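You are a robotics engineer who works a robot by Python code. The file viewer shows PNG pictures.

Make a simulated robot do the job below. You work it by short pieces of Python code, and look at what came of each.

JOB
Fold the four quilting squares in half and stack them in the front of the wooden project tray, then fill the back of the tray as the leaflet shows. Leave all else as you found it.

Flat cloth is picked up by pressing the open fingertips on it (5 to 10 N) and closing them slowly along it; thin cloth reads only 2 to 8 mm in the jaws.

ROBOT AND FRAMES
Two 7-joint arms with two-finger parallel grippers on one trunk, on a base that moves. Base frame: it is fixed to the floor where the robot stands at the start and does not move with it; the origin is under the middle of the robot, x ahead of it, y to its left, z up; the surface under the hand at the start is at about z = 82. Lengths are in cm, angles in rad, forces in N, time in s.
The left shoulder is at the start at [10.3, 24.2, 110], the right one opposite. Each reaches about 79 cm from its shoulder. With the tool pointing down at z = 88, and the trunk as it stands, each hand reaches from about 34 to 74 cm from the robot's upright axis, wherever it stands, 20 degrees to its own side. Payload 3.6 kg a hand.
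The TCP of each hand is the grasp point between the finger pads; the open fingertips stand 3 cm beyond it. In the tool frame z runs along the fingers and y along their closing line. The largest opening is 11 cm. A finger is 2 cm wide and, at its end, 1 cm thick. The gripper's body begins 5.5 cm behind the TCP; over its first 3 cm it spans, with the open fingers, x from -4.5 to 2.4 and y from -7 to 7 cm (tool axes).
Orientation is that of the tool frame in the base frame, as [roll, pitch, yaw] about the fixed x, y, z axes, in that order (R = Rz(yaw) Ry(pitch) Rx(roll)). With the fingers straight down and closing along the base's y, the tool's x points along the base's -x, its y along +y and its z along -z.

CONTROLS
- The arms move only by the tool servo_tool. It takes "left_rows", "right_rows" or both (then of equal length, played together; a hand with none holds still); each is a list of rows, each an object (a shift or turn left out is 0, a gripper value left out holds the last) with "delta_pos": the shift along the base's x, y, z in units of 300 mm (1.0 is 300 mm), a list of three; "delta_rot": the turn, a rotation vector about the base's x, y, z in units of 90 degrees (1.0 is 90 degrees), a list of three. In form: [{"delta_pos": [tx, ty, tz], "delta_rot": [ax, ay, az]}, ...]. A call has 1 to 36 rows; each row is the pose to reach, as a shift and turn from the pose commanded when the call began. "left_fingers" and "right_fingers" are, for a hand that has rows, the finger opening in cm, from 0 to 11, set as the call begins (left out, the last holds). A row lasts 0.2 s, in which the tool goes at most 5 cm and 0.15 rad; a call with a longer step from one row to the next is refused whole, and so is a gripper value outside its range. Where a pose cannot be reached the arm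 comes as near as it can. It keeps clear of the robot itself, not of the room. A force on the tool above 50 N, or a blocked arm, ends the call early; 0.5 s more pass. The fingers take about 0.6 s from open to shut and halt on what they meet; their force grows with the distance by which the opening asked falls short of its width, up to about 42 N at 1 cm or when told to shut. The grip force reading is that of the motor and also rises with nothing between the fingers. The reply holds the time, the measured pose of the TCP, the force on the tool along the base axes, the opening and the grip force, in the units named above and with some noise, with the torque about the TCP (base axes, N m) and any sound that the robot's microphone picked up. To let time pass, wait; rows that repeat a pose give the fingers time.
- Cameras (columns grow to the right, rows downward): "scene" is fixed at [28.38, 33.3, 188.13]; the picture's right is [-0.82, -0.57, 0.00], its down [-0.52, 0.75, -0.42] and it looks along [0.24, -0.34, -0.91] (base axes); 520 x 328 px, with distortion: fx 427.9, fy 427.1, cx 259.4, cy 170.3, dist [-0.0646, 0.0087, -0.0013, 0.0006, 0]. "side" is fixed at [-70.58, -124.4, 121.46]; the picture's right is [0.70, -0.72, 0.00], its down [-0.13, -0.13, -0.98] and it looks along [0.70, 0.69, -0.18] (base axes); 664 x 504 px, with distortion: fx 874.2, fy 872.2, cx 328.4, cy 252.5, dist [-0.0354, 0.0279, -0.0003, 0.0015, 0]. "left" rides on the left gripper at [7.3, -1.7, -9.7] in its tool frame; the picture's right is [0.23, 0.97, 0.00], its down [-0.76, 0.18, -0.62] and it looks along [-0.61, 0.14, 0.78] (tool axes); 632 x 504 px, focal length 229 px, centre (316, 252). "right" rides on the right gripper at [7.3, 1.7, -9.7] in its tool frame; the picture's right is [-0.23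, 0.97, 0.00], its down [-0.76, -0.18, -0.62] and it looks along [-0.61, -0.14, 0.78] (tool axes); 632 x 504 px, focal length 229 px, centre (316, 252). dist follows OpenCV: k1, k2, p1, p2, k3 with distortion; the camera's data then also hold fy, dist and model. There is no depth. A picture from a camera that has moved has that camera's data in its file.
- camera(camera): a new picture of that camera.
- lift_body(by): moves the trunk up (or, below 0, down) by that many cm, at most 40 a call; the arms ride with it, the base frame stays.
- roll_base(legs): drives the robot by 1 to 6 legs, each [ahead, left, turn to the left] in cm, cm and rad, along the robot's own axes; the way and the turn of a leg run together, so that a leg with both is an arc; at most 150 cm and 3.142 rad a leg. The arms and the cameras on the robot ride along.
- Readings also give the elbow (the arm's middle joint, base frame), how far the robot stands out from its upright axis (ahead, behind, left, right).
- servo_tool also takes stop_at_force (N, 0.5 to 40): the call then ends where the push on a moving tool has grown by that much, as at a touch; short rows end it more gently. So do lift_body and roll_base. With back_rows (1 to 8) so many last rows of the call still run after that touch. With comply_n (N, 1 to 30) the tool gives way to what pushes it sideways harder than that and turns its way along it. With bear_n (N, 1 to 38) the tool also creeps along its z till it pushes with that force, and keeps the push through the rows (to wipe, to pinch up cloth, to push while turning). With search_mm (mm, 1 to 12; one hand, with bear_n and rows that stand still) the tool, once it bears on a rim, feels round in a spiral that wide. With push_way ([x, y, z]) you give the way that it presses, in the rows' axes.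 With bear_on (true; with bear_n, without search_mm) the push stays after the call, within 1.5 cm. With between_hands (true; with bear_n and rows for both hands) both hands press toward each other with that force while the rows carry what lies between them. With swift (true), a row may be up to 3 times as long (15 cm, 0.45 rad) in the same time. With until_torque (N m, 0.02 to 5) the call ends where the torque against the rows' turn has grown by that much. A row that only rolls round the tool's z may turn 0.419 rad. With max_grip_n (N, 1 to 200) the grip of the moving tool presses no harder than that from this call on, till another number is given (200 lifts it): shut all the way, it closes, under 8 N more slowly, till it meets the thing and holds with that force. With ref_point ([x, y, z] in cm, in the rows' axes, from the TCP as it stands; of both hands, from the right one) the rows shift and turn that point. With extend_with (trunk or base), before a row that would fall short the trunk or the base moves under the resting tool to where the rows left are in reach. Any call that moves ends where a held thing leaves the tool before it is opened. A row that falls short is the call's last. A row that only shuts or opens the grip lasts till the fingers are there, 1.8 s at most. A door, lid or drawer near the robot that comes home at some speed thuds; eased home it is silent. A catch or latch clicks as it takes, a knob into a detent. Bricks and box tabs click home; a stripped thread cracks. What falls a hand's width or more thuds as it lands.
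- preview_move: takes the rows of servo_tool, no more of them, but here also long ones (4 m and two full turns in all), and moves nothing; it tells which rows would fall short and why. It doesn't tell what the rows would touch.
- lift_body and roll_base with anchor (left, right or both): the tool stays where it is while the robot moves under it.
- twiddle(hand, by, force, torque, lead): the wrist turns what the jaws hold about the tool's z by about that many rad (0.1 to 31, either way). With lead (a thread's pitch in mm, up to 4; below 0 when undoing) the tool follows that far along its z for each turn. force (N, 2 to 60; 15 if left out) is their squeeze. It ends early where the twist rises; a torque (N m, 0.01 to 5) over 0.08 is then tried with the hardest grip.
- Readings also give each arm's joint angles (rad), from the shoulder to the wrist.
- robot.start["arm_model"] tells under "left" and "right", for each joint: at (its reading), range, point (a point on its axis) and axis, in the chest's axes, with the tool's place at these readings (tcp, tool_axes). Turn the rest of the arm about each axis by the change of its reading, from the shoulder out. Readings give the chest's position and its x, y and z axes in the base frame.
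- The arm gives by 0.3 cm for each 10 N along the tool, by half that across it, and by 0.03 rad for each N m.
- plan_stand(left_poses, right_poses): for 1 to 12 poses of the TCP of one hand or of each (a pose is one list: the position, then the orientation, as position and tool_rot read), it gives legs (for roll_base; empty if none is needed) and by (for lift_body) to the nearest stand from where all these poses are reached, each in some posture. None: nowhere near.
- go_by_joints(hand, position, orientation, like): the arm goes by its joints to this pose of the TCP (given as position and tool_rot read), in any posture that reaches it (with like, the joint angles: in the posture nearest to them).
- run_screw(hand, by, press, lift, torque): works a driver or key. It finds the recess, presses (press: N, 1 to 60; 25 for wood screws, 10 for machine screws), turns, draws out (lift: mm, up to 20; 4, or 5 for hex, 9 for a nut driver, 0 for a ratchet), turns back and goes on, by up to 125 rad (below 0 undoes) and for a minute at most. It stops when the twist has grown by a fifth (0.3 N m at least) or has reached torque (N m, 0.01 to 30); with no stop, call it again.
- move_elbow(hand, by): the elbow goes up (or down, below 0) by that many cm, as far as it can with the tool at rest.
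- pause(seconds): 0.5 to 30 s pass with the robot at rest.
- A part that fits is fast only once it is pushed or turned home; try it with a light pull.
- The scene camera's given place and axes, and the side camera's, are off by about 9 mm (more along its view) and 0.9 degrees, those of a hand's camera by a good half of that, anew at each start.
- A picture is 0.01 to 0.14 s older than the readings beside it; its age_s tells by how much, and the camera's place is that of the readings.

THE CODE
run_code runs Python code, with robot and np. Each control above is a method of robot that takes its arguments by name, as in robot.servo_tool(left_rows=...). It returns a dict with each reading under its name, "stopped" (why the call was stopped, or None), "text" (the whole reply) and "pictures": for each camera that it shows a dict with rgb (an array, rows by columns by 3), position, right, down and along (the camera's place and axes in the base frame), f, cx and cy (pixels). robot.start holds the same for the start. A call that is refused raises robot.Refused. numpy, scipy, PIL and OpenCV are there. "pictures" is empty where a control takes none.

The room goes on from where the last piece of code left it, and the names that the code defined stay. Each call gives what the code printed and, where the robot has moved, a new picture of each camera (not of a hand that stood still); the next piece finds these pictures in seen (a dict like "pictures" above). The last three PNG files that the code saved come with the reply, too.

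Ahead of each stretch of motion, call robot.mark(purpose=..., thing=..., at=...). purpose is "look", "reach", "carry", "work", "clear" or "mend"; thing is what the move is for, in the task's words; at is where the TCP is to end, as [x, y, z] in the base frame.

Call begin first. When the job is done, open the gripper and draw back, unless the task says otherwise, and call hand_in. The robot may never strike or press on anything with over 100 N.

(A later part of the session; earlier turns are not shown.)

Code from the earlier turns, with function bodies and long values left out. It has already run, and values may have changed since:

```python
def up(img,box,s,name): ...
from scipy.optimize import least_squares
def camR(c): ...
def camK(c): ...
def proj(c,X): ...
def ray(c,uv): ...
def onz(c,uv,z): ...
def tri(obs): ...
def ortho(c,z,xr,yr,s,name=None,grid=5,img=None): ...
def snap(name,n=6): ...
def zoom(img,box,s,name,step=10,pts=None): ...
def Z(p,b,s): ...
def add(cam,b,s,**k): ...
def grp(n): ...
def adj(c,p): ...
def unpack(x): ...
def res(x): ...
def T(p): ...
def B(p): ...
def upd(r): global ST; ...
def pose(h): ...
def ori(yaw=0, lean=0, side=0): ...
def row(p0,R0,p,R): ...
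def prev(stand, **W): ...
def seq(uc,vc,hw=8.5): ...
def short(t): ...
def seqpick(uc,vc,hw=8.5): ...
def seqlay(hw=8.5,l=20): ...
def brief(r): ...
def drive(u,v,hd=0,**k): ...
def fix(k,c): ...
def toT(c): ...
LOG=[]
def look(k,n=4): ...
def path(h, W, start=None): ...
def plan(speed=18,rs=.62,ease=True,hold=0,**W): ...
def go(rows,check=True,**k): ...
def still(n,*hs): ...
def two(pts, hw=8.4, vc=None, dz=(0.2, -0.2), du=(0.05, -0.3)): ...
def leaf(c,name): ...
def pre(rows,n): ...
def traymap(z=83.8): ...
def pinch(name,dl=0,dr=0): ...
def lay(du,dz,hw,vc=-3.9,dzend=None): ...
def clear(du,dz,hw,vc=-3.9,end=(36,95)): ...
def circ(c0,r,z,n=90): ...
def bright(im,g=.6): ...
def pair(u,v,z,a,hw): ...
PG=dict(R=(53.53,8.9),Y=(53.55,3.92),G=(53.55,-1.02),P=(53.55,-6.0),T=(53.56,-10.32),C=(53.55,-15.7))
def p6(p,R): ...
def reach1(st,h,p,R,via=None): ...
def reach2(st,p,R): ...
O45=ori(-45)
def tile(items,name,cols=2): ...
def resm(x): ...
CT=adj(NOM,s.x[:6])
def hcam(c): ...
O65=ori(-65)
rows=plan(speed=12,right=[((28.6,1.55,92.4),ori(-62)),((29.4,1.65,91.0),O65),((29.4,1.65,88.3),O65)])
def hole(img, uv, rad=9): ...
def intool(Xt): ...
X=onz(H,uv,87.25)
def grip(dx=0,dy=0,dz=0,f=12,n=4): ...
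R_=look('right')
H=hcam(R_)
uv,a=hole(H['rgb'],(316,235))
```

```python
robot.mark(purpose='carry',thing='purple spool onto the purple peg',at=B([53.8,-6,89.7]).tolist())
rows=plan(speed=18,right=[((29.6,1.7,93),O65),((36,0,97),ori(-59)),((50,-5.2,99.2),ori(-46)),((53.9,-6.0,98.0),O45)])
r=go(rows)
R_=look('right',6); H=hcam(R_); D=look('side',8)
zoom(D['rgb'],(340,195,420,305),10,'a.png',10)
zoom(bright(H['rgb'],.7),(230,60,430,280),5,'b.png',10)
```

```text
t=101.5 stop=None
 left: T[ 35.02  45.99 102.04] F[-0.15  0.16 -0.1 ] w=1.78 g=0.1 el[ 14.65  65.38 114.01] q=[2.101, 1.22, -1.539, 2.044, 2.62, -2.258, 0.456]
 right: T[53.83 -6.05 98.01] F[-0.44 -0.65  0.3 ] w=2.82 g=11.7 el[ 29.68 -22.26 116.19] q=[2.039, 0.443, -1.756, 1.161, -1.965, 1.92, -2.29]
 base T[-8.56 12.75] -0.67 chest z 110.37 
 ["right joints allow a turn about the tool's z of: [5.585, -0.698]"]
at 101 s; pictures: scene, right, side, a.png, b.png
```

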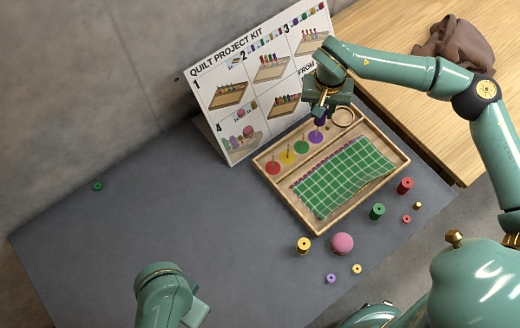

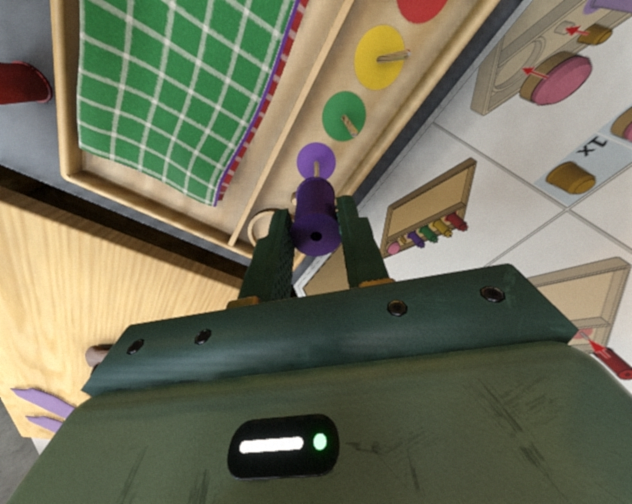

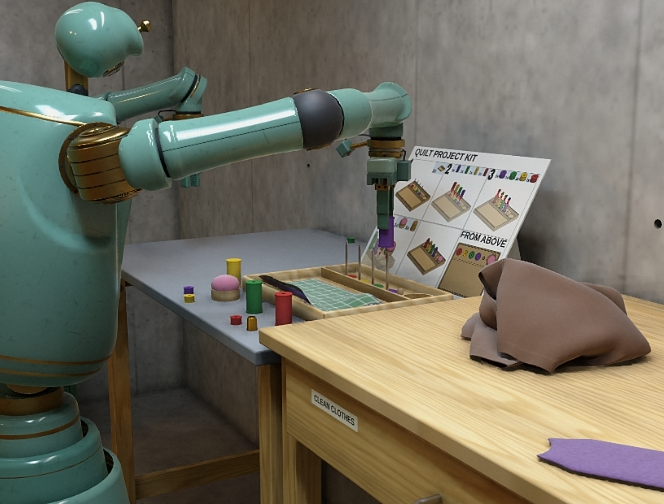

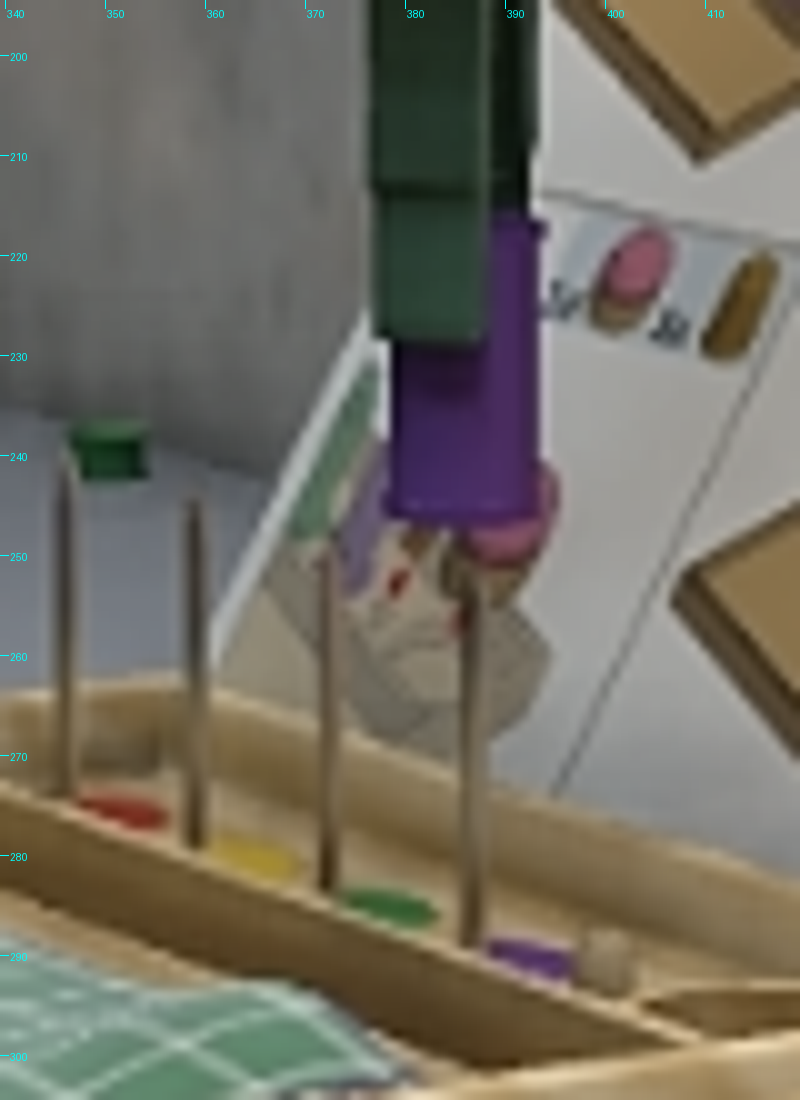

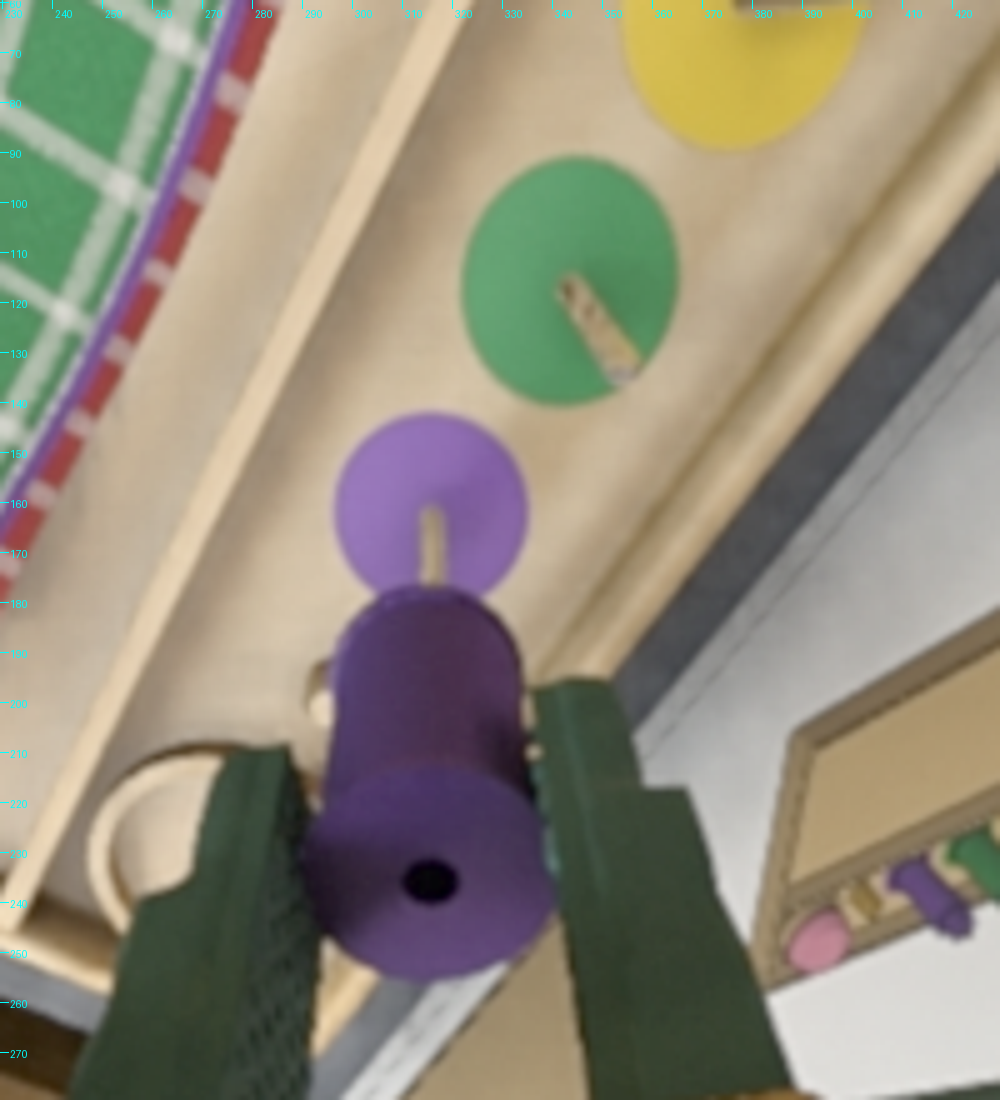

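```python
from scipy.ndimage import map_coordinates, gaussian_filter1d
def edge1d(img,p,n,w=3.0):
    t=np.arange(-w-1.5,w+1.51,.1); q=p[None]+t[:,None]*n[None]
    f=np.stack([map_coordinates(img[...,k],[q[:,1],q[:,0]],order=1,mode='nearest') for k in range(3)],1)
    g=np.linalg.norm(gaussian_filter1d(f,6,axis=0,order=1),axis=1); g[np.abs(t)>w]=0; i=g.argmax()
    m=(np.abs(t-t[i])<1.2)&(g>.6*g[i]); return (g[m]*t[m]).sum()/max(g[m].sum(),1e-9),g[i]*10
def fitcirc(c,X,r,arc=None,free=('u','v','r'),w=3.0,minG=3):
    # arc: (direction in the picture, deg, 0=right 90=down; half width) or None
    img=np.asarray(c['rgb'],float); x=dict(u=X[0],v=X[1],z=X[2],r=r)
    for it in range(3):
        P=proj(c,circ((x['u'],x['v']),x['r'],x['z'],121))[:-1]; c0=P.mean(0); Tn=np.roll(P,-1,0)-np.roll(P,1,0); N=np.c_[Tn[:,1],-Tn[:,0]]; N/=np.linalg.norm(N,axis=1,keepdims=True)
        ang=np.degrees(np.arctan2(*(P-c0).T[::-1])); ok=(P[:,0]>4)&(P[:,0]<img.shape[1]-4)&(P[:,1]>4)&(P[:,1]<img.shape[0]-4)
        if arc is not None: ok&=np.any([np.abs((ang-a+180)%360-180)<h for a,h in arc],0)
        E=[]
        for p,n in zip(P[ok],N[ok]):
            t,g=edge1d(img,p,n,w if it==0 else 1.6)
            if g>minG: E.append(p+t*n)
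        E=np.array(E)
        def f(q):
            y=dict(x);y.update(zip(free,q)); Q=onz(c,E,y['z']); return (np.hypot(Q[:,0]-y['u'],Q[:,1]-y['v'])-y['r'])/.02
        s=least_squares(f,[x[k] for k in free],loss='cauchy'); x.update(zip(free,s.x))
    return np.array([x['u'],x['v'],x['z']]),x['r'],E,np.median(np.abs(s.fun))*.02
def col(img,rows,x0,w=2.5):
    a=np.asarray(img,float)[rows[0]:rows[1]+1].mean(0); a=np.repeat(a[None],3,0); return x0+edge1d(a,np.array([x0,1.]),np.array([1.,0]),w)[0]
EE=[]
for k,arc in(('Y',None),('G',[(230,150)]),('P',[(270,125)])):
    X,rr,E,e=fitcirc(H,(PG[k][0]+.4,PG[k][1],83.1),2.0,arc,w=6); print(k,X,rr,e); EE.append(E)
p=T(pose('right')[0])
uv,a=hole(H['rgb'],(315.5,235.5),8); Xt=onz(H,uv,p[2]-1.0); print('hole',uv,Xt,intool(Xt))
X,rr,E,e=fitcirc(H,Xt,1.44,[(90,55),(270,50)],minG=.5); print('top',X,rr,e); EE.append(E)
X,rr,E,e=fitcirc(H,Xt-[0,0,5.3],1.44,[(270,95)],free=('u','v')); print('bottom',X,rr,e,intool(X)); EE.append(E)
zoom(bright(H['rgb'],.7),(270,10,430,270),4,'b.png',10,np.vstack(EE))
for rows in((232,236),(238,243)): a,b=col(D['rgb'],rows,378.5),col(D['rgb'],rows,393); print(rows,a,b,(a+b)/2)
for rows in((258,264),(272,278),(282,287)): a,b=col(D['rgb'],rows,385.4,1),col(D['rgb'],rows,387.6,1); print('peg',rows,a,b,(a+b)/2)
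print(proj(D,np.array([[*PG['P'],z] for z in(84,86,88,90,92,94)])), proj(D,np.array([p+[0,0,-z] for z in(3,6.55)])))
```

```text
Y [53.98  3.75 83.1 ] 2.4126384739986544 0.03205073323335128
G [54.19 -1.59 83.1 ] 2.025221261735698 0.0038665907587223103
P [54.18 -6.48 83.1 ] 2.0346751505380536 0.0016113688898211631
hole [315.1  235.62] [53.92 -6.12 97.01] [-0.11  0.02  1.  ]
top [53.96 -6.1  97.01] 1.4717813982469663 0.0105470135523964
bottom [53.94 -6.2  91.71] 1.44 0.010306429682795493 [-0.17 -0.03  6.3 ]
(232, 236) 378.5988465446803 393.4017780314786 386.0003122880795
(238, 243) 378.40409989500745 393.5039823690167 385.9540411320121
peg (258, 264) 385.36102211611353 387.48487475253114 386.42294843432234
peg (272, 278) 385.30384559090527 387.35729833456867 386.33057196273694
peg (282, 287) 385.5032992313129 387.8955327788226 386.69941600506775
[[386.38 287.59]
 [386.53 277.16]
 [386.68 266.68]
 [386.82 256.15]
 [386.97 245.57]
 [387.12 234.94]] [[388.61 229.48]
 [388.34 248.35]]
at 101 s; pictures: b.png
```

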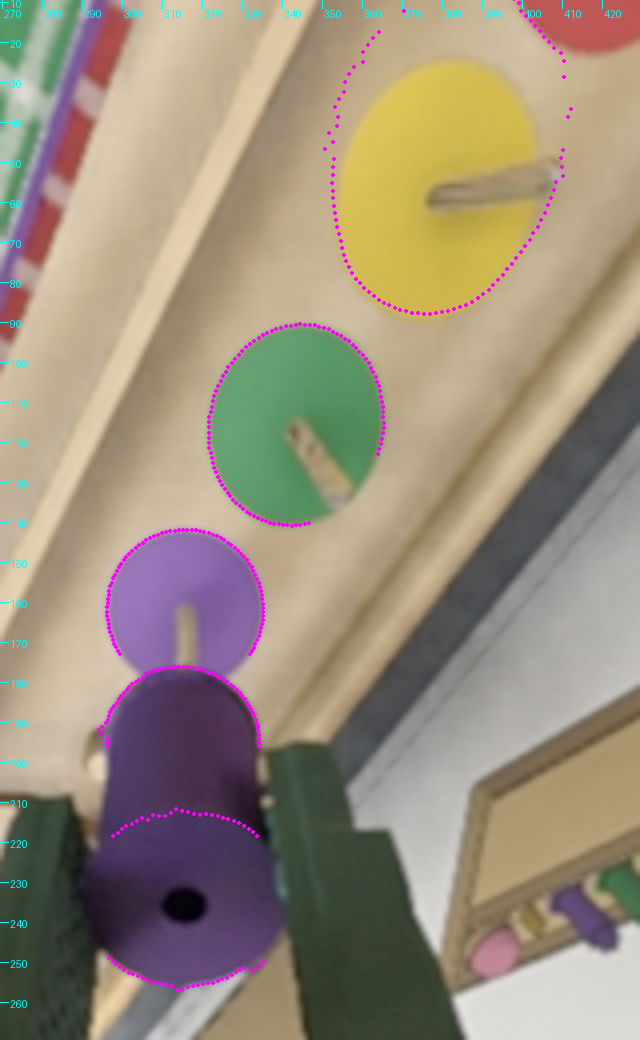

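```python
def insert(du,dv,zend,f=4,first=.25,step=.5):
    p=T(pose('right')[0]); zs=[-first*.4,-first]+list(-np.linspace(first,p[2]-zend,int(np.ceil((p[2]-zend-first)/step))+1)[1:])
    rows=[{'delta_pos':(B([du,dv,z])/30).tolist()} for z in zs]
    return go({'right_rows':rows},stop_at_force=f)
hovP=T(pose('right')[0])
r=insert(.15,-.10,89.2)
```

```text
t=106.3 stop=stopped in row 20 (right hand): the force on the tool changed by as much as was asked; the commanded pose now lies on the row's line, as far along as the tool got
 left: T[ 35.02  46.01 102.03] F[ 0.04  0.22 -0.1 ] w=1.78 g=0.0 el[ 14.63  65.39 113.91] q=[2.101, 1.22, -1.539, 2.044, 2.62, -2.258, 0.457]
 right: T[54.01 -6.14 89.32] F[-0.21 -0.37  0.3 ] w=2.82 g=11.8 el[ 30.18 -22.57 111.4 ] q=[1.873, 0.454, -1.752, 1.183, -1.995, 1.747, -2.194]
 base T[-8.56 12.75] -0.67 chest z 110.36 
 ["right joints allow a turn about the tool's z of: [5.585, -0.873]", "stopped in row 20 (right hand): the force on the tool changed by as much as was asked; the commanded pose now lies on the row's line, as far along as the tool got"]
at 106 s; pictures: scene, right, side
```

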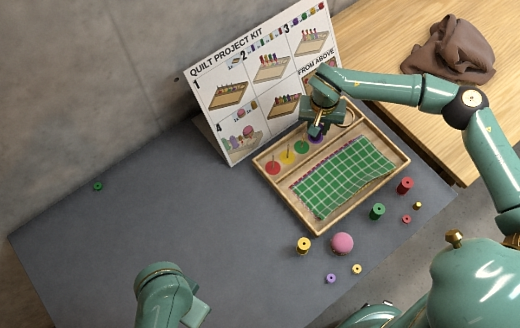

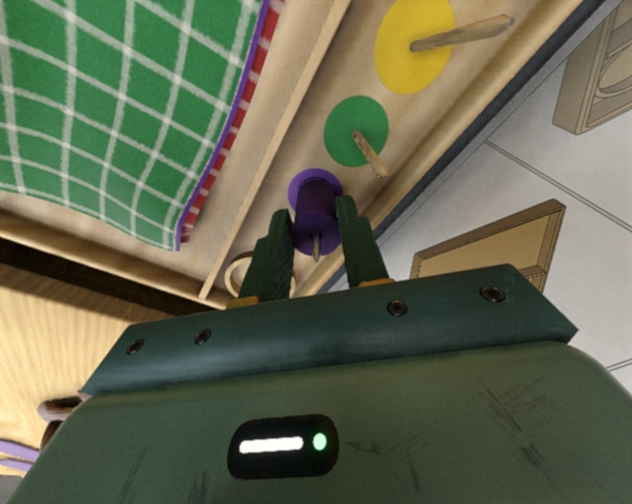

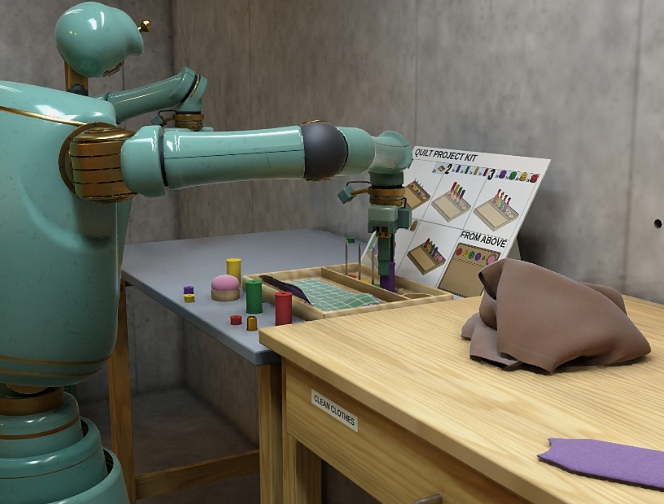

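```python
R_=look('right',6); Hseat=hcam(R_); seatP=T(pose('right')[0])
def leave(to,R,opening=4.5,zup=95.3,name='',nxt='',zmid=96):
    p=T(pose('right')[0])
    robot.mark(purpose='clear',thing=name,at=B([p[0],p[1],zup]).tolist())
    rows=pre(plan(speed=14,right=[((p[0],p[1],zup),None)]),2)
    r=go(rows,right_fingers=opening)
    if to is None: return r
    robot.mark(purpose='reach',thing=nxt,at=B(to).tolist())
    q=np.array([p[0],p[1],zup]); to=np.array(to,float); m=q+(to-q)*.75; m[2]=max(zmid,to[2]+1.5)
    return go(plan(speed=22,right=[(m,None if R is None else R),(to,R)]))
r=leave((27.9,-3.15,92),O45,name='purple spool',nxt='green spool',zmid=94.5)
R_=look('right'); H=hcam(R_)
uv0=proj(H,[27.9,-3.15,87.3]); uv,a=hole(H['rgb'],uv0,7); X=onz(H,uv,87.27); print(uv0,uv,X)
```

```text
t=108.3 stop=None
 left: T[ 35.03  46.01 102.02] F[-0.12  0.07 -0.1 ] w=1.78 g=0.0 el[ 14.63  65.39 113.91] q=[2.101, 1.22, -1.539, 2.044, 2.62, -2.258, 0.457]
 right: T[54.02 -6.1  95.33] F[-0.26 -0.18  0.5 ] w=4.51 g=0.1 el[ 29.91 -22.32 114.81] q=[1.991, 0.447, -1.765, 1.169, -1.963, 1.859, -2.257]
 base T[-8.56 12.75] -0.67 chest z 110.36 
 ["right joints allow a turn about the tool's z of: [5.585, -0.698]"]
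t=110.3 stop=None
 left: T[ 35.01  46.01 102.04] F[-0.12  0.07 -0.1 ] w=1.78 g=0.1 el[ 14.63  65.39 113.91] q=[2.101, 1.22, -1.539, 2.044, 2.62, -2.258, 0.456]
 right: T[27.89 -3.17 91.99] F[-0.18 -0.47  0.7 ] w=4.51 g=0.2 el[ 24.34 -31.93 112.71] q=[1.934, 0.808, -1.665, 2.377, -2.084, 1.815, -1.37]
 base T[-8.56 12.75] -0.67 chest z 110.36 
 ["right joints allow a turn about the tool's z of: [4.887, -1.745]"]
[314.65 203.42] [312.18 203.69] [27.77 -3.27 87.27]
at 110 s; pictures: scene, right, side
```

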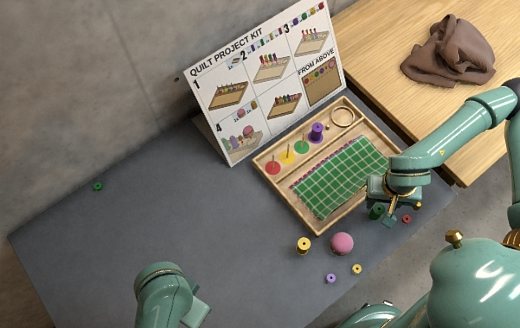

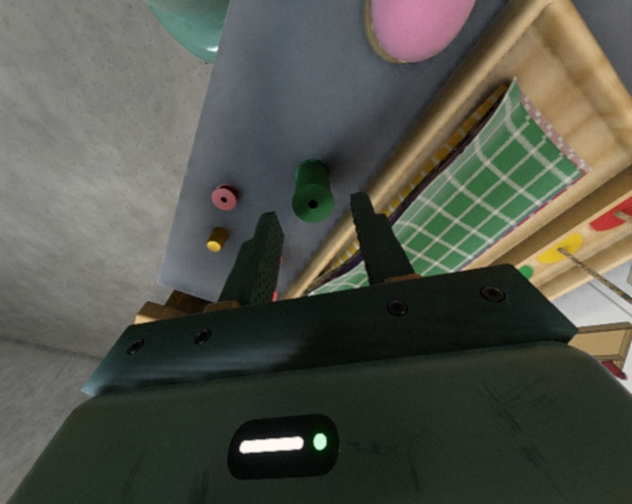

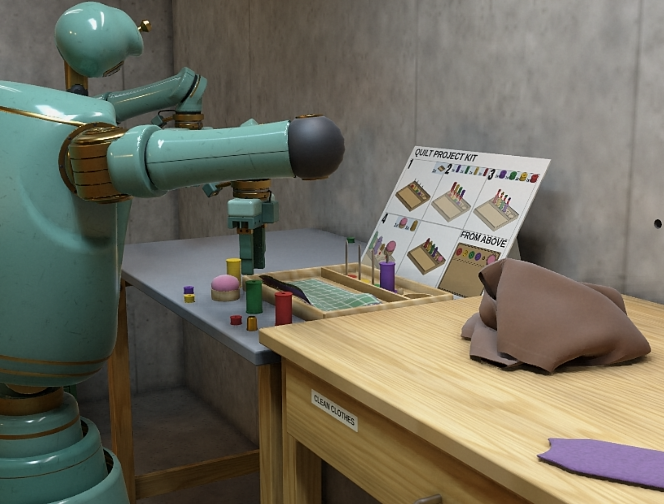

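```python
def take(X,z=88.25,f=14,R=O45):
    r=go(plan(speed=8,right=[((X[0],X[1],z+1.5),R),((X[0],X[1],z),R)]))
    return grip(f=f,n=5)
def inhand(zt=1.0,uv0=(315.3,235.5),rad=6):
    c=hcam(look('right')); uv,a=hole(c['rgb'],uv0,rad); p,R=pose('right')
    d=R.inv().apply(B(ray(c,uv)[0])); o=CT['position']; q=o+d*(zt-o[2])/d[2]; print('in hand',uv,a,q); return q
def carry(tgt,q,zh=98.0,ref=(-0.11,0.02),zlift=93,R=O45):
    p=T(pose('right')[0]); off=T(R.apply([q[0]-ref[0],q[1]-ref[1],0])); e=np.array([tgt[0]-off[0],tgt[1]-off[1],zh])
    a=p+(e-p)*.25; a[2]=zh-1.2; b=p+(e-p)*.85; b[2]=zh+.9
    return go(plan(speed=18,right=[((p[0],p[1],zlift),None),(a,None),(b,R),(e,R)]))
r=take(X); q=inhand(rad=8)
if 2.6<r['right_grip_width']<3.0:
    robot.mark(purpose='carry',thing='green spool onto the green peg',at=B([54,-1.17,89.3]).tolist())
    r=carry((54.0,-1.19),q)
    R_=look('right',6); H=hcam(R_); D=look('side',8)
    tile([(D['rgb'],(340,195,410,305),8,10),(bright(H['rgb'],.7),(255,100,385,280),5,10)],'a.png')
```

```text
t=111.6 stop=None
 left: T[ 35.02  46.   102.04] F[-0.12  0.07  0.  ] w=1.78 g=0.1 el[ 14.63  65.39 113.91] q=[2.101, 1.22, -1.539, 2.044, 2.62, -2.258, 0.456]
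 right: T[27.84 -3.25 88.25] F[-0.45 -0.23  1.1 ] w=4.51 g=0.1 el[ 24.71 -31.73 110.69] q=[1.857, 0.799, -1.731, 2.368, -2.175, 1.761, -1.339]
 base T[-8.56 12.75] -0.67 chest z 110.36 
 ["right joints allow a turn about the tool's z of: [4.887, -1.745]"]
t=114.0 stop=None
 left: T[ 35.02  46.01 102.03] F[-0.15  0.16 -0.2 ] w=1.78 g=0.0 el[ 14.63  65.39 113.91] q=[2.101, 1.22, -1.539, 2.044, 2.62, -2.258, 0.456]
 right: T[27.8  -3.23 88.22] F[ 0.18 -0.26  1.5 ] w=2.79 g=11.4 el[ 24.71 -31.73 110.69] q=[1.855, 0.798, -1.731, 2.368, -2.173, 1.761, -1.339]
 base T[-8.56 12.75] -0.67 chest z 110.36 
 ["right joints allow a turn about the tool's z of: [4.887, -1.745]"]
in hand [315.28 235.32] 88.25961538461539 [-0.09  0.04  1.  ]
t=116.9 stop=None
 left: T[ 35.03  46.   102.04] F[-0.32  0.01  0.1 ] w=1.78 g=0.0 el[ 14.65  65.38 114.02] q=[2.101, 1.22, -1.539, 2.044, 2.62, -2.258, 0.457]
 right: T[54.01 -1.25 98.  ] F[-0.51 -0.04  0.2 ] w=2.79 g=11.5 el[ 30.72 -18.63 116.62] q=[2.044, 0.323, -1.777, 1.1, -1.925, 1.897, -2.22]
 base T[-8.56 12.75] -0.67 chest z 110.36 
 ["right joints allow a turn about the tool's z of: [5.585, -0.698]"]
at 117 s; pictures: scene, right, side, a.png
```

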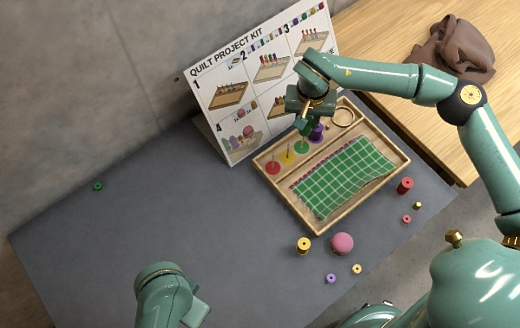

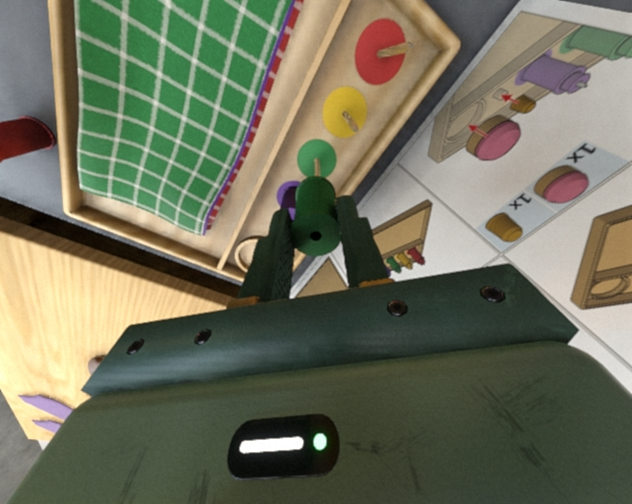

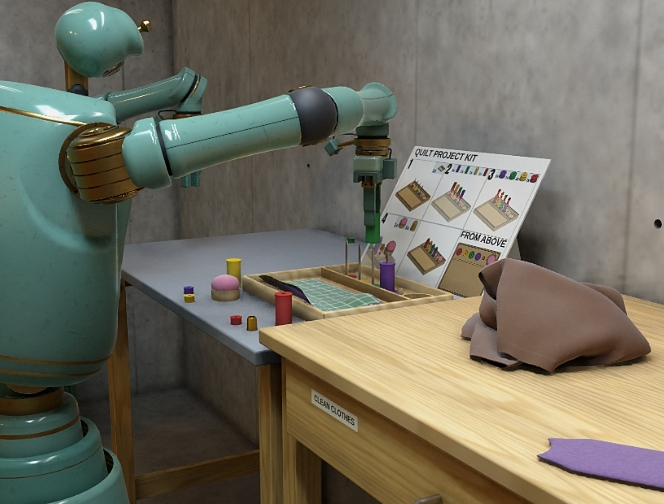

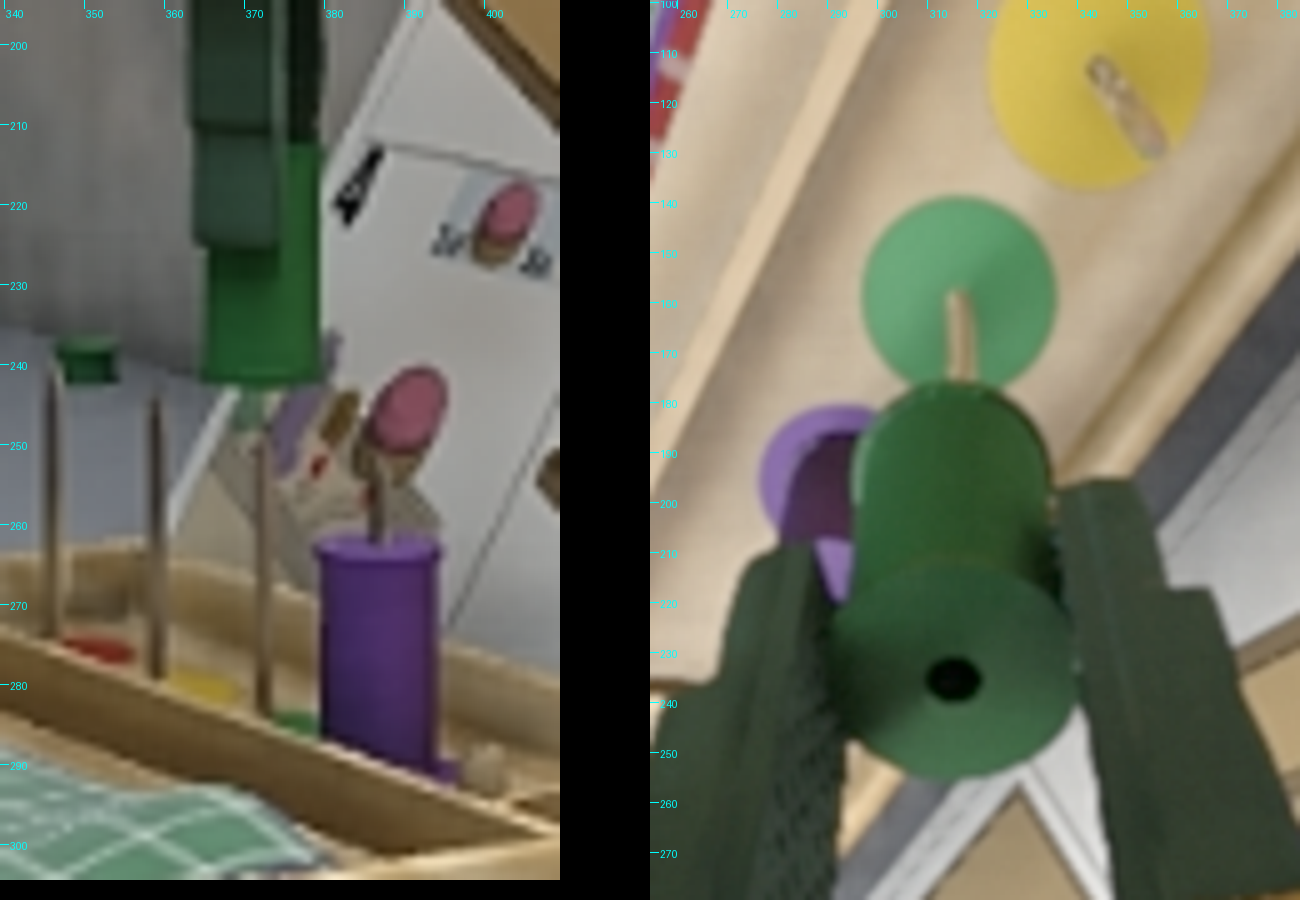

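```python
def pegcol(k,row,img=None):
    # column of peg k in the side picture at a given row (measured offset to the model)
    zs=np.linspace(83,100,50); P=proj(D,np.c_[np.tile(PG[k],(50,1)),zs]); return np.interp(row,P[::-1,1],P[::-1,0])+POFF[k]
POFF={k:0 for k in 'RYGP'}
for k in 'RYGP':
    o=[]
    for z in(85.6,86.5,87.5,88.5):
        u0,v0=proj(D,[*PG[k],z]); v0=int(round(v0)); a=np.asarray(LOG[1]['rgb'],float)[v0-2:v0+3].mean(0)
        l=col(LOG[1]['rgb'],(v0-2,v0+2),u0-1.1,.9); rr=col(LOG[1]['rgb'],(v0-2,v0+2),u0+1.1,.9); o.append((l+rr)/2-u0)
    POFF[k]=np.median(o); print(k,np.round(o,2))
def solve2(k,lat,sidepx):
    p=T(pose('right')[0]); b=p[:2]-H['position'][:2]; b/=np.linalg.norm(b); l=np.array([-b[1],b[0]])
    s=np.array(PG[k])-D['position'][:2]; dist=np.linalg.norm(s); s/=dist; s=np.array([s[1],-s[0]])
    X=np.array([*PG[k],91.]); sc_=proj(D,X+[*s,0])[0]-proj(D,X)[0]
    return np.linalg.solve(np.array([l,s]),[lat@l,sidepx/sc_])
def spool_err(k):
    p=T(pose('right')[0])
    Xd,rr,E1,e=fitcirc(H,(p[0]+.2,p[1]-.25,83.1),2.03,[(270,120)],free=('u','v'),w=4); 
    Xb,rr,E2,e2=fitcirc(H,p-[0,0,6.3],1.44,[(270,92)],free=('u','v'))
    u0,v0=proj(D,[*PG[k],p[2]-4.6]); v0=int(v0); out=[]
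    for rows in((v0-4,v0-1),(v0,v0+3)):
        a,b=col(D['rgb'],rows,u0-7.4,2.8),col(D['rgb'],rows,u0+7.4,2.8); out.append(pegcol(k,np.mean(rows))-(a+b)/2); print(rows,round(a,2),round(b,2),round(b-a,2),round(out[-1],2))
    d=solve2(k,(Xd-Xb)[:2],out[-1]); print('disc',Xd,e,'bottom',Xb,e2,'hand only',(Xd-Xb)[:2],'both',d); return d
d=spool_err('G')
```

```text
R [0.1  0.06 0.02 0.  ]
Y [-0.05  0.17  0.13  0.14]
G [-0.06  0.13  0.02 -0.3 ]
P [ 0.07  0.09  0.   -0.08]
(230, 233) 365.18 379.53 14.35 0.33
(234, 237) 365.08 379.49 14.41 0.36
disc [54.26 -1.44 83.1 ] 0.003592535429585153 bottom [54.1  -1.35 91.7 ] 0.01070205125616841 hand only [ 0.16 -0.09] both [0.09 0.02]
at 117 s; pictures: none, as the robot has not moved
```

```python
r=insert(d[0],d[1],89.2); seatG=T(pose('right')[0])
if seatG[2]<89.6:
    look('right')
    r=leave((32.65,16.75,92),O45,name='green spool',nxt='yellow spool',zmid=94.5)
    R_=look('right'); H=hcam(R_)
    uv0=proj(H,[32.65,16.75,87.3]); uv,a=hole(H['rgb'],uv0,8); X=onz(H,uv,87.27); print(uv0,uv,X)
```

```text
t=121.2 stop=None
 left: T[ 35.02  46.02 102.04] F[-0.34  0.11  0.  ] w=1.78 g=0.0 el[ 14.65  65.38 114.02] q=[2.098, 1.22, -1.539, 2.044, 2.616, -2.257, 0.454]
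 right: T[54.07 -1.26 89.27] F[0.11 0.34 2.6 ] w=2.79 g=11.0 el[ 31.39 -19.09 111.3 ] q=[1.864, 0.337, -1.747, 1.127, -1.998, 1.749, -2.124]
 base T[-8.56 12.75] -0.67 chest z 110.44 
 ["right joints allow a turn about the tool's z of: [5.411, -0.873]"]
t=123.2 stop=None
 left: T[ 35.02  46.01 102.03] F[-0.32  0.01 -0.1 ] w=1.78 g=0.1 el[ 14.65  65.38 114.02] q=[2.098, 1.22, -1.539, 2.044, 2.616, -2.257, 0.454]
 right: T[54.06 -1.25 95.25] F[-0.12  0.07  0.4 ] w=4.49 g=0.1 el[ 31.02 -18.97 114.81] q=[1.981, 0.333, -1.754, 1.119, -1.96, 1.855, -2.185]
 base T[-8.56 12.75] -0.67 chest z 110.43 
 ["right joints allow a turn about the tool's z of: [5.411, -0.698]"]
t=125.4 stop=None
 left: T[ 35.02  46.01 102.03] F[-0.22  0.04 -0.1 ] w=1.78 g=0.0 el[ 14.68  65.27 113.9 ] q=[2.101, 1.22, -1.539, 2.044, 2.62, -2.258, 0.457]
 right: T[32.63 16.77 91.95] F[ 0.11 -0.38  0.5 ] w=4.49 g=0.1 el[ 32.31 -12.18 112.29] q=[1.887, 0.117, -1.618, 1.792, -2.08, 1.833, -1.269]
 base T[-8.56 12.75] -0.67 chest z 110.36 
 ["right joints allow a turn about the tool's z of: [4.712, -1.745]"]
[314.52 204.16] [314.99 204.74] [32.71 16.72 87.27]
at 125 s; pictures: scene, right, side
```

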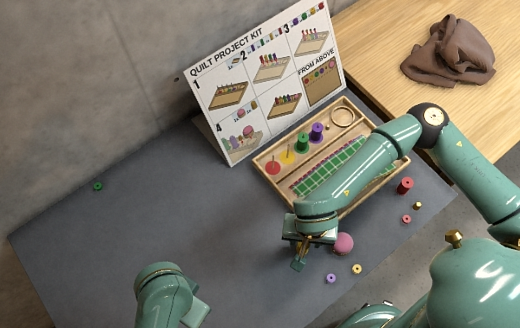

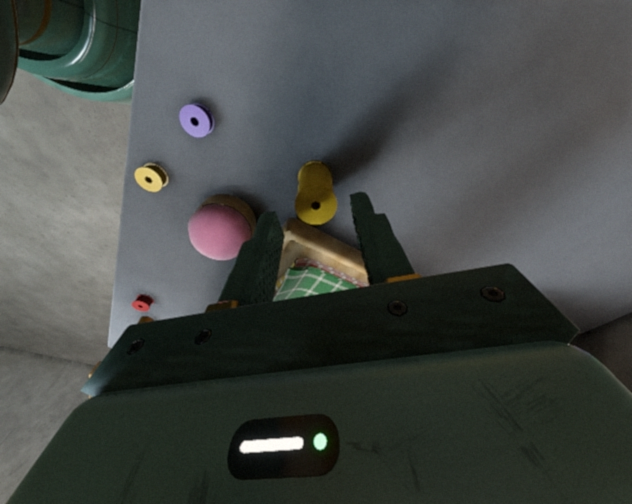

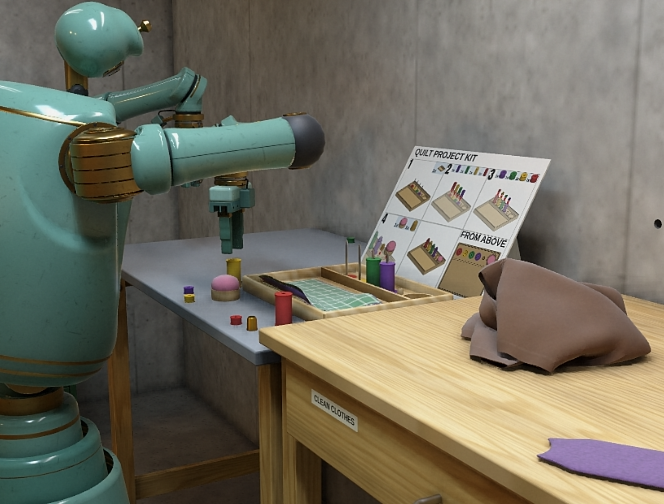

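```python
r=take(X); q=inhand(rad=8)
if 2.6<r['right_grip_width']<3.0:
    robot.mark(purpose='carry',thing='yellow spool onto the yellow peg',at=B([54.1,3.75,89.3]).tolist())
    r=carry((54.1,3.75),q)
    R_=look('right',6); H=hcam(R_); D=look('side',8)
    tile([(D['rgb'],(330,195,400,305),7,10),(bright(H['rgb'],.7),(255,120,385,275),5,10)],'a.png')
    d=spool_err('Y')
```

```text
t=126.7 stop=None
 left: T[ 35.03  46.02 102.03] F[-0.27  0.23 -0.2 ] w=1.78 g=0.0 el[ 14.63  65.37 113.9 ] q=[2.101, 1.22, -1.539, 2.044, 2.62, -2.258, 0.457]
 right: T[32.73 16.67 88.32] F[-0.25 -0.59  0.9 ] w=4.49 g=0.0 el[ 32.41 -12.24 110.21] q=[1.822, 0.115, -1.669, 1.789, -2.126, 1.772, -1.241]
 base T[-8.56 12.75] -0.67 chest z 110.36 
 ["right joints allow a turn about the tool's z of: [4.712, -1.745]"]
t=129.1 stop=None
 left: T[ 35.01  46.02 102.03] F[-0.34  0.11  0.  ] w=1.78 g=0.1 el[ 14.63  65.37 113.9 ] q=[2.101, 1.22, -1.539, 2.044, 2.62, -2.258, 0.457]
 right: T[32.76 16.74 88.28] F[-0.41 -0.01  1.4 ] w=2.82 g=11.7 el[ 32.37 -12.06 110.2 ] q=[1.822, 0.112, -1.67, 1.777, -2.117, 1.775, -1.251]
 base T[-8.56 12.75] -0.67 chest z 110.36 
 ["right joints allow a turn about the tool's z of: [4.712, -1.745]"]
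in hand [314.7  232.54] 82.40277777777777 [0.09 0.05 1.  ]
t=131.7 stop=None
 left: T[ 35.02  46.01 102.03] F[-0.22  0.04  0.1 ] w=1.78 g=0.0 el[ 14.63  65.37 113.9 ] q=[2.103, 1.22, -1.539, 2.044, 2.621, -2.26, 0.457]
 right: T[54.19  3.52 97.94] F[-0.47  0.18  0.2 ] w=2.82 g=11.7 el[ 31.53 -14.57 116.4 ] q=[2.033, 0.192, -1.768, 0.998, -1.915, 1.904, -2.194]
 base T[-8.56 12.75] -0.67 chest z 110.32 
 ["right joints allow a turn about the tool's z of: [5.411, -0.698]"]
(226, 229) 352.92 366.51 13.59 -0.45
(230, 233) 352.61 366.41 13.8 -0.27
disc [54.19  3.51 83.1 ] 0.007987723440503025 bottom [54.16  3.54 91.64] 0.013888542644138968 hand only [ 0.04 -0.03] both [-0.02  0.07]
at 132 s; pictures: scene, right, side, a.png
```

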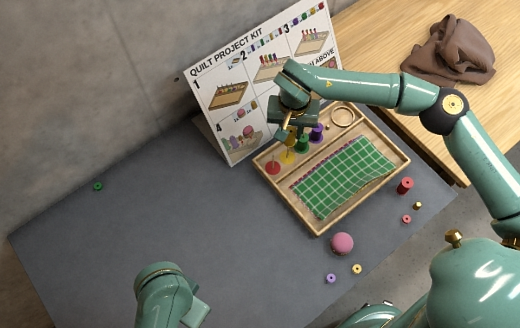

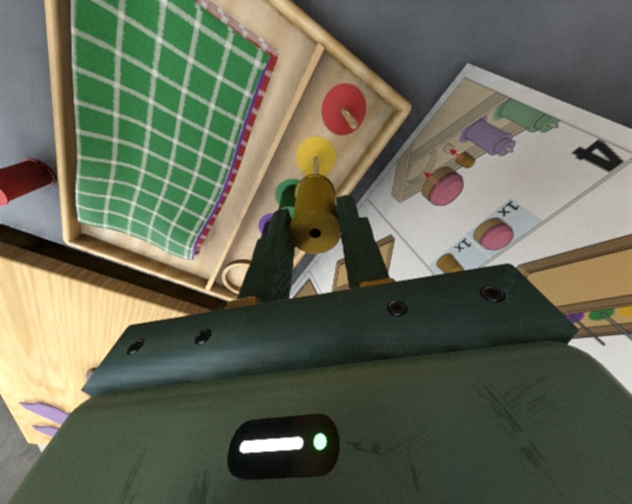

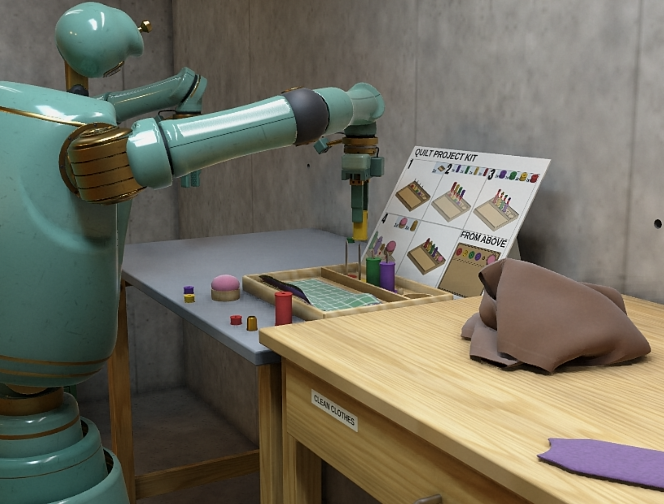

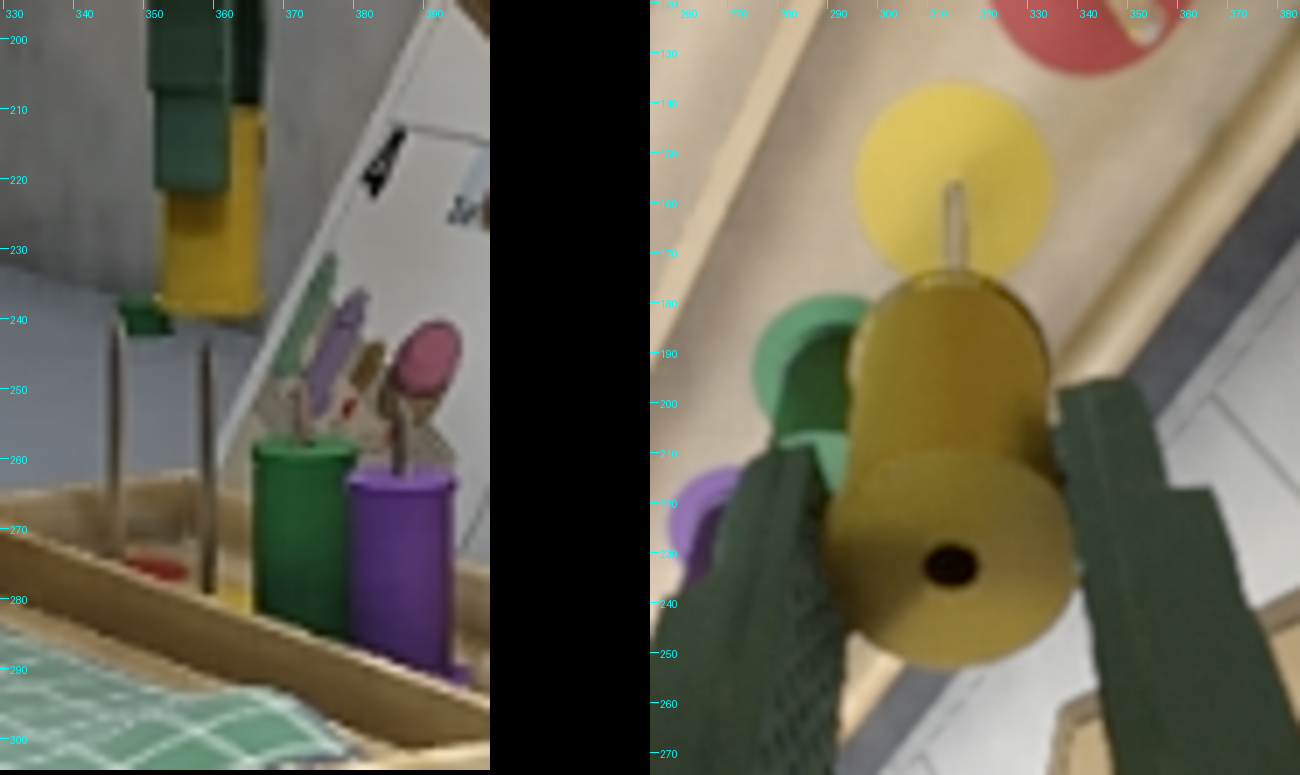

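```python
r=insert(d[0],d[1],89.25); seatY=T(pose('right')[0])
if seatY[2]<89.6:
    look('right')
    r=leave((28.3,-13.8,92),O45,name='yellow spool',nxt='red spool',zmid=94.5)
    R_=look('right'); H=hcam(R_)
    uv0=proj(H,[28.3,-13.8,87.3]); uv,a=hole(H['rgb'],uv0,8); X=onz(H,uv,87.27); print(uv0,uv,X)
```

```text
t=136.0 stop=None
 left: T[ 35.02  46.01 102.03] F[-0.22  0.04  0.  ] w=1.78 g=0.1 el[ 14.65  65.35 114.  ] q=[2.1, 1.22, -1.539, 2.044, 2.618, -2.257, 0.456]
 right: T[54.16  3.69 89.37] F[ 0.17 -0.58  0.9 ] w=2.82 g=11.2 el[ 32.19 -15.02 111.1 ] q=[1.857, 0.204, -1.735, 1.031, -1.997, 1.765, -2.094]
 base T[-8.56 12.75] -0.67 chest z 110.42 
 ["right joints allow a turn about the tool's z of: [5.411, -0.873]"]
t=138.1 stop=None
 left: T[ 35.04  46.01 102.02] F[-0.12  0.07  0.1 ] w=1.78 g=0.0 el[ 14.65  65.35 114.  ] q=[2.098, 1.22, -1.539, 2.044, 2.618, -2.257, 0.456]
 right: T[54.22  3.68 95.24] F[-0.45 -0.23  0.3 ] w=4.51 g=0.1 el[ 31.84 -14.79 114.61] q=[1.969, 0.199, -1.742, 1.018, -1.958, 1.866, -2.157]
 base T[-8.56 12.75] -0.67 chest z 110.42 
 ["right joints allow a turn about the tool's z of: [5.411, -0.873]"]
t=140.5 stop=None
 left: T[ 35.01  46.01 102.04] F[-0.37  0.21  0.1 ] w=1.78 g=0.0 el[ 14.65  65.35 114.  ] q=[2.098, 1.22, -1.539, 2.044, 2.618, -2.257, 0.456]
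 right: T[ 28.19 -13.82  92.03] F[-0.04 -0.22  0.4 ] w=4.51 g=0.0 el[ 14.54 -39.42 112.39] q=[2.021, 1.203, -1.766, 2.402, -2.091, 1.834, -1.752]
 base T[-8.56 12.75] -0.67 chest z 110.42 
 ["right joints allow a turn about the tool's z of: [5.236, -1.222]"]
[316.09 203.88] [316.29 206.69] [ 28.43 -13.99  87.27]
at 141 s; pictures: scene, right, side
```

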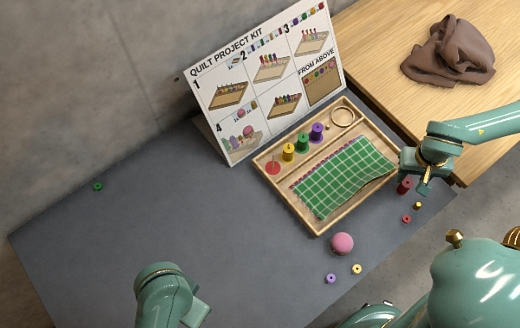

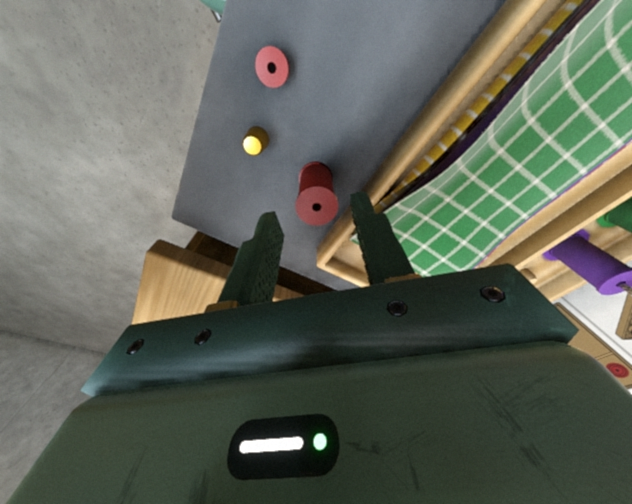

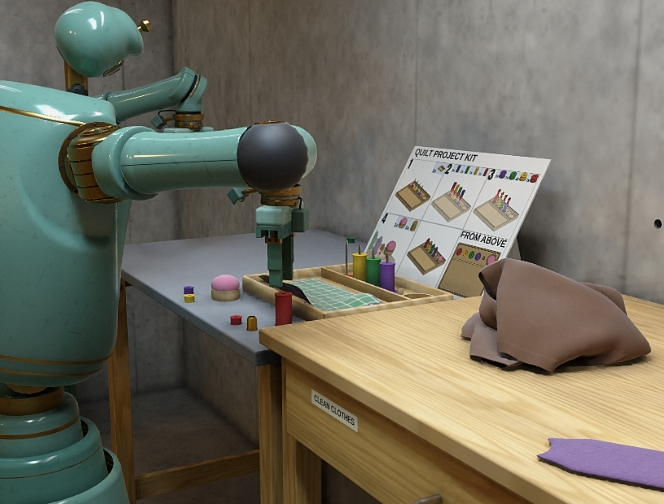

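```python
r=take(X); q=inhand(rad=8)
if 2.6<r['right_grip_width']<3.0:
    robot.mark(purpose='carry',thing='red spool onto the red peg',at=B([54.05,8.7,89.3]).tolist())
    r=carry((54.05,8.72),q)
    R_=look('right',6); H=hcam(R_); D=look('side',8)
    tile([(D['rgb'],(320,195,390,305),7,10),(bright(H['rgb'],.7),(255,120,385,275),5,10)],'a.png')
    d=spool_err('R')
```

```text
t=141.8 stop=None
 left: T[ 35.03  46.   102.04] F[-0.22  0.04  0.1 ] w=1.78 g=0.0 el[ 14.65  65.35 114.  ] q=[2.1, 1.22, -1.539, 2.044, 2.618, -2.257, 0.456]
 right: T[ 28.54 -14.02  88.2 ] F[-0.25 -0.59  0.7 ] w=4.51 g=0.0 el[ 14.92 -39.32 110.88] q=[1.922, 1.196, -1.812, 2.382, -2.171, 1.742, -1.716]
 base T[-8.56 12.75] -0.67 chest z 110.42 
 ["right joints allow a turn about the tool's z of: [5.236, -1.396]"]
t=144.2 stop=None
 left: T[ 35.02  46.   102.04] F[-0.27  0.23  0.  ] w=1.78 g=0.1 el[ 14.65  65.35 114.  ] q=[2.1, 1.22, -1.539, 2.044, 2.618, -2.257, 0.456]
 right: T[ 28.48 -13.96  88.24] F[-0.22  0.04  0.3 ] w=2.82 g=11.9 el[ 14.92 -39.32 110.88] q=[1.922, 1.194, -1.81, 2.382, -2.169, 1.744, -1.716]
 base T[-8.56 12.75] -0.67 chest z 110.42 
 ["right joints allow a turn about the tool's z of: [5.236, -1.396]"]
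in hand [314.08 232.22] 84.76623376623377 [0.12 0.02 1.  ]
t=147.8 stop=None
 left: T[ 35.03  46.01 102.03] F[-0.44  0.08  0.  ] w=1.78 g=0.1 el[ 14.65  65.35 114.  ] q=[2.098, 1.22, -1.539, 2.044, 2.618, -2.257, 0.456]
 right: T[54.21  8.57 98.02] F[-0.18 -0.47  0.3 ] w=2.82 g=12.0 el[ 31.79 -10.02 115.9 ] q=[2.011, 0.047, -1.74, 0.864, -1.936, 1.922, -2.183]
 base T[-8.56 12.75] -0.67 chest z 110.42 
 ["right joints allow a turn about the tool's z of: [5.411, -0.698]"]
(222, 225) 339.18 352.67 13.49 0.15
(226, 229) 339.22 352.72 13.49 0.09
disc [54.26  8.56 83.1 ] 0.00567685369050186 bottom [54.17  8.68 91.72] 0.014765102748159675 hand only [ 0.08 -0.12] both [ 0.02 -0.01]
at 148 s; pictures: scene, right, side, a.png
```

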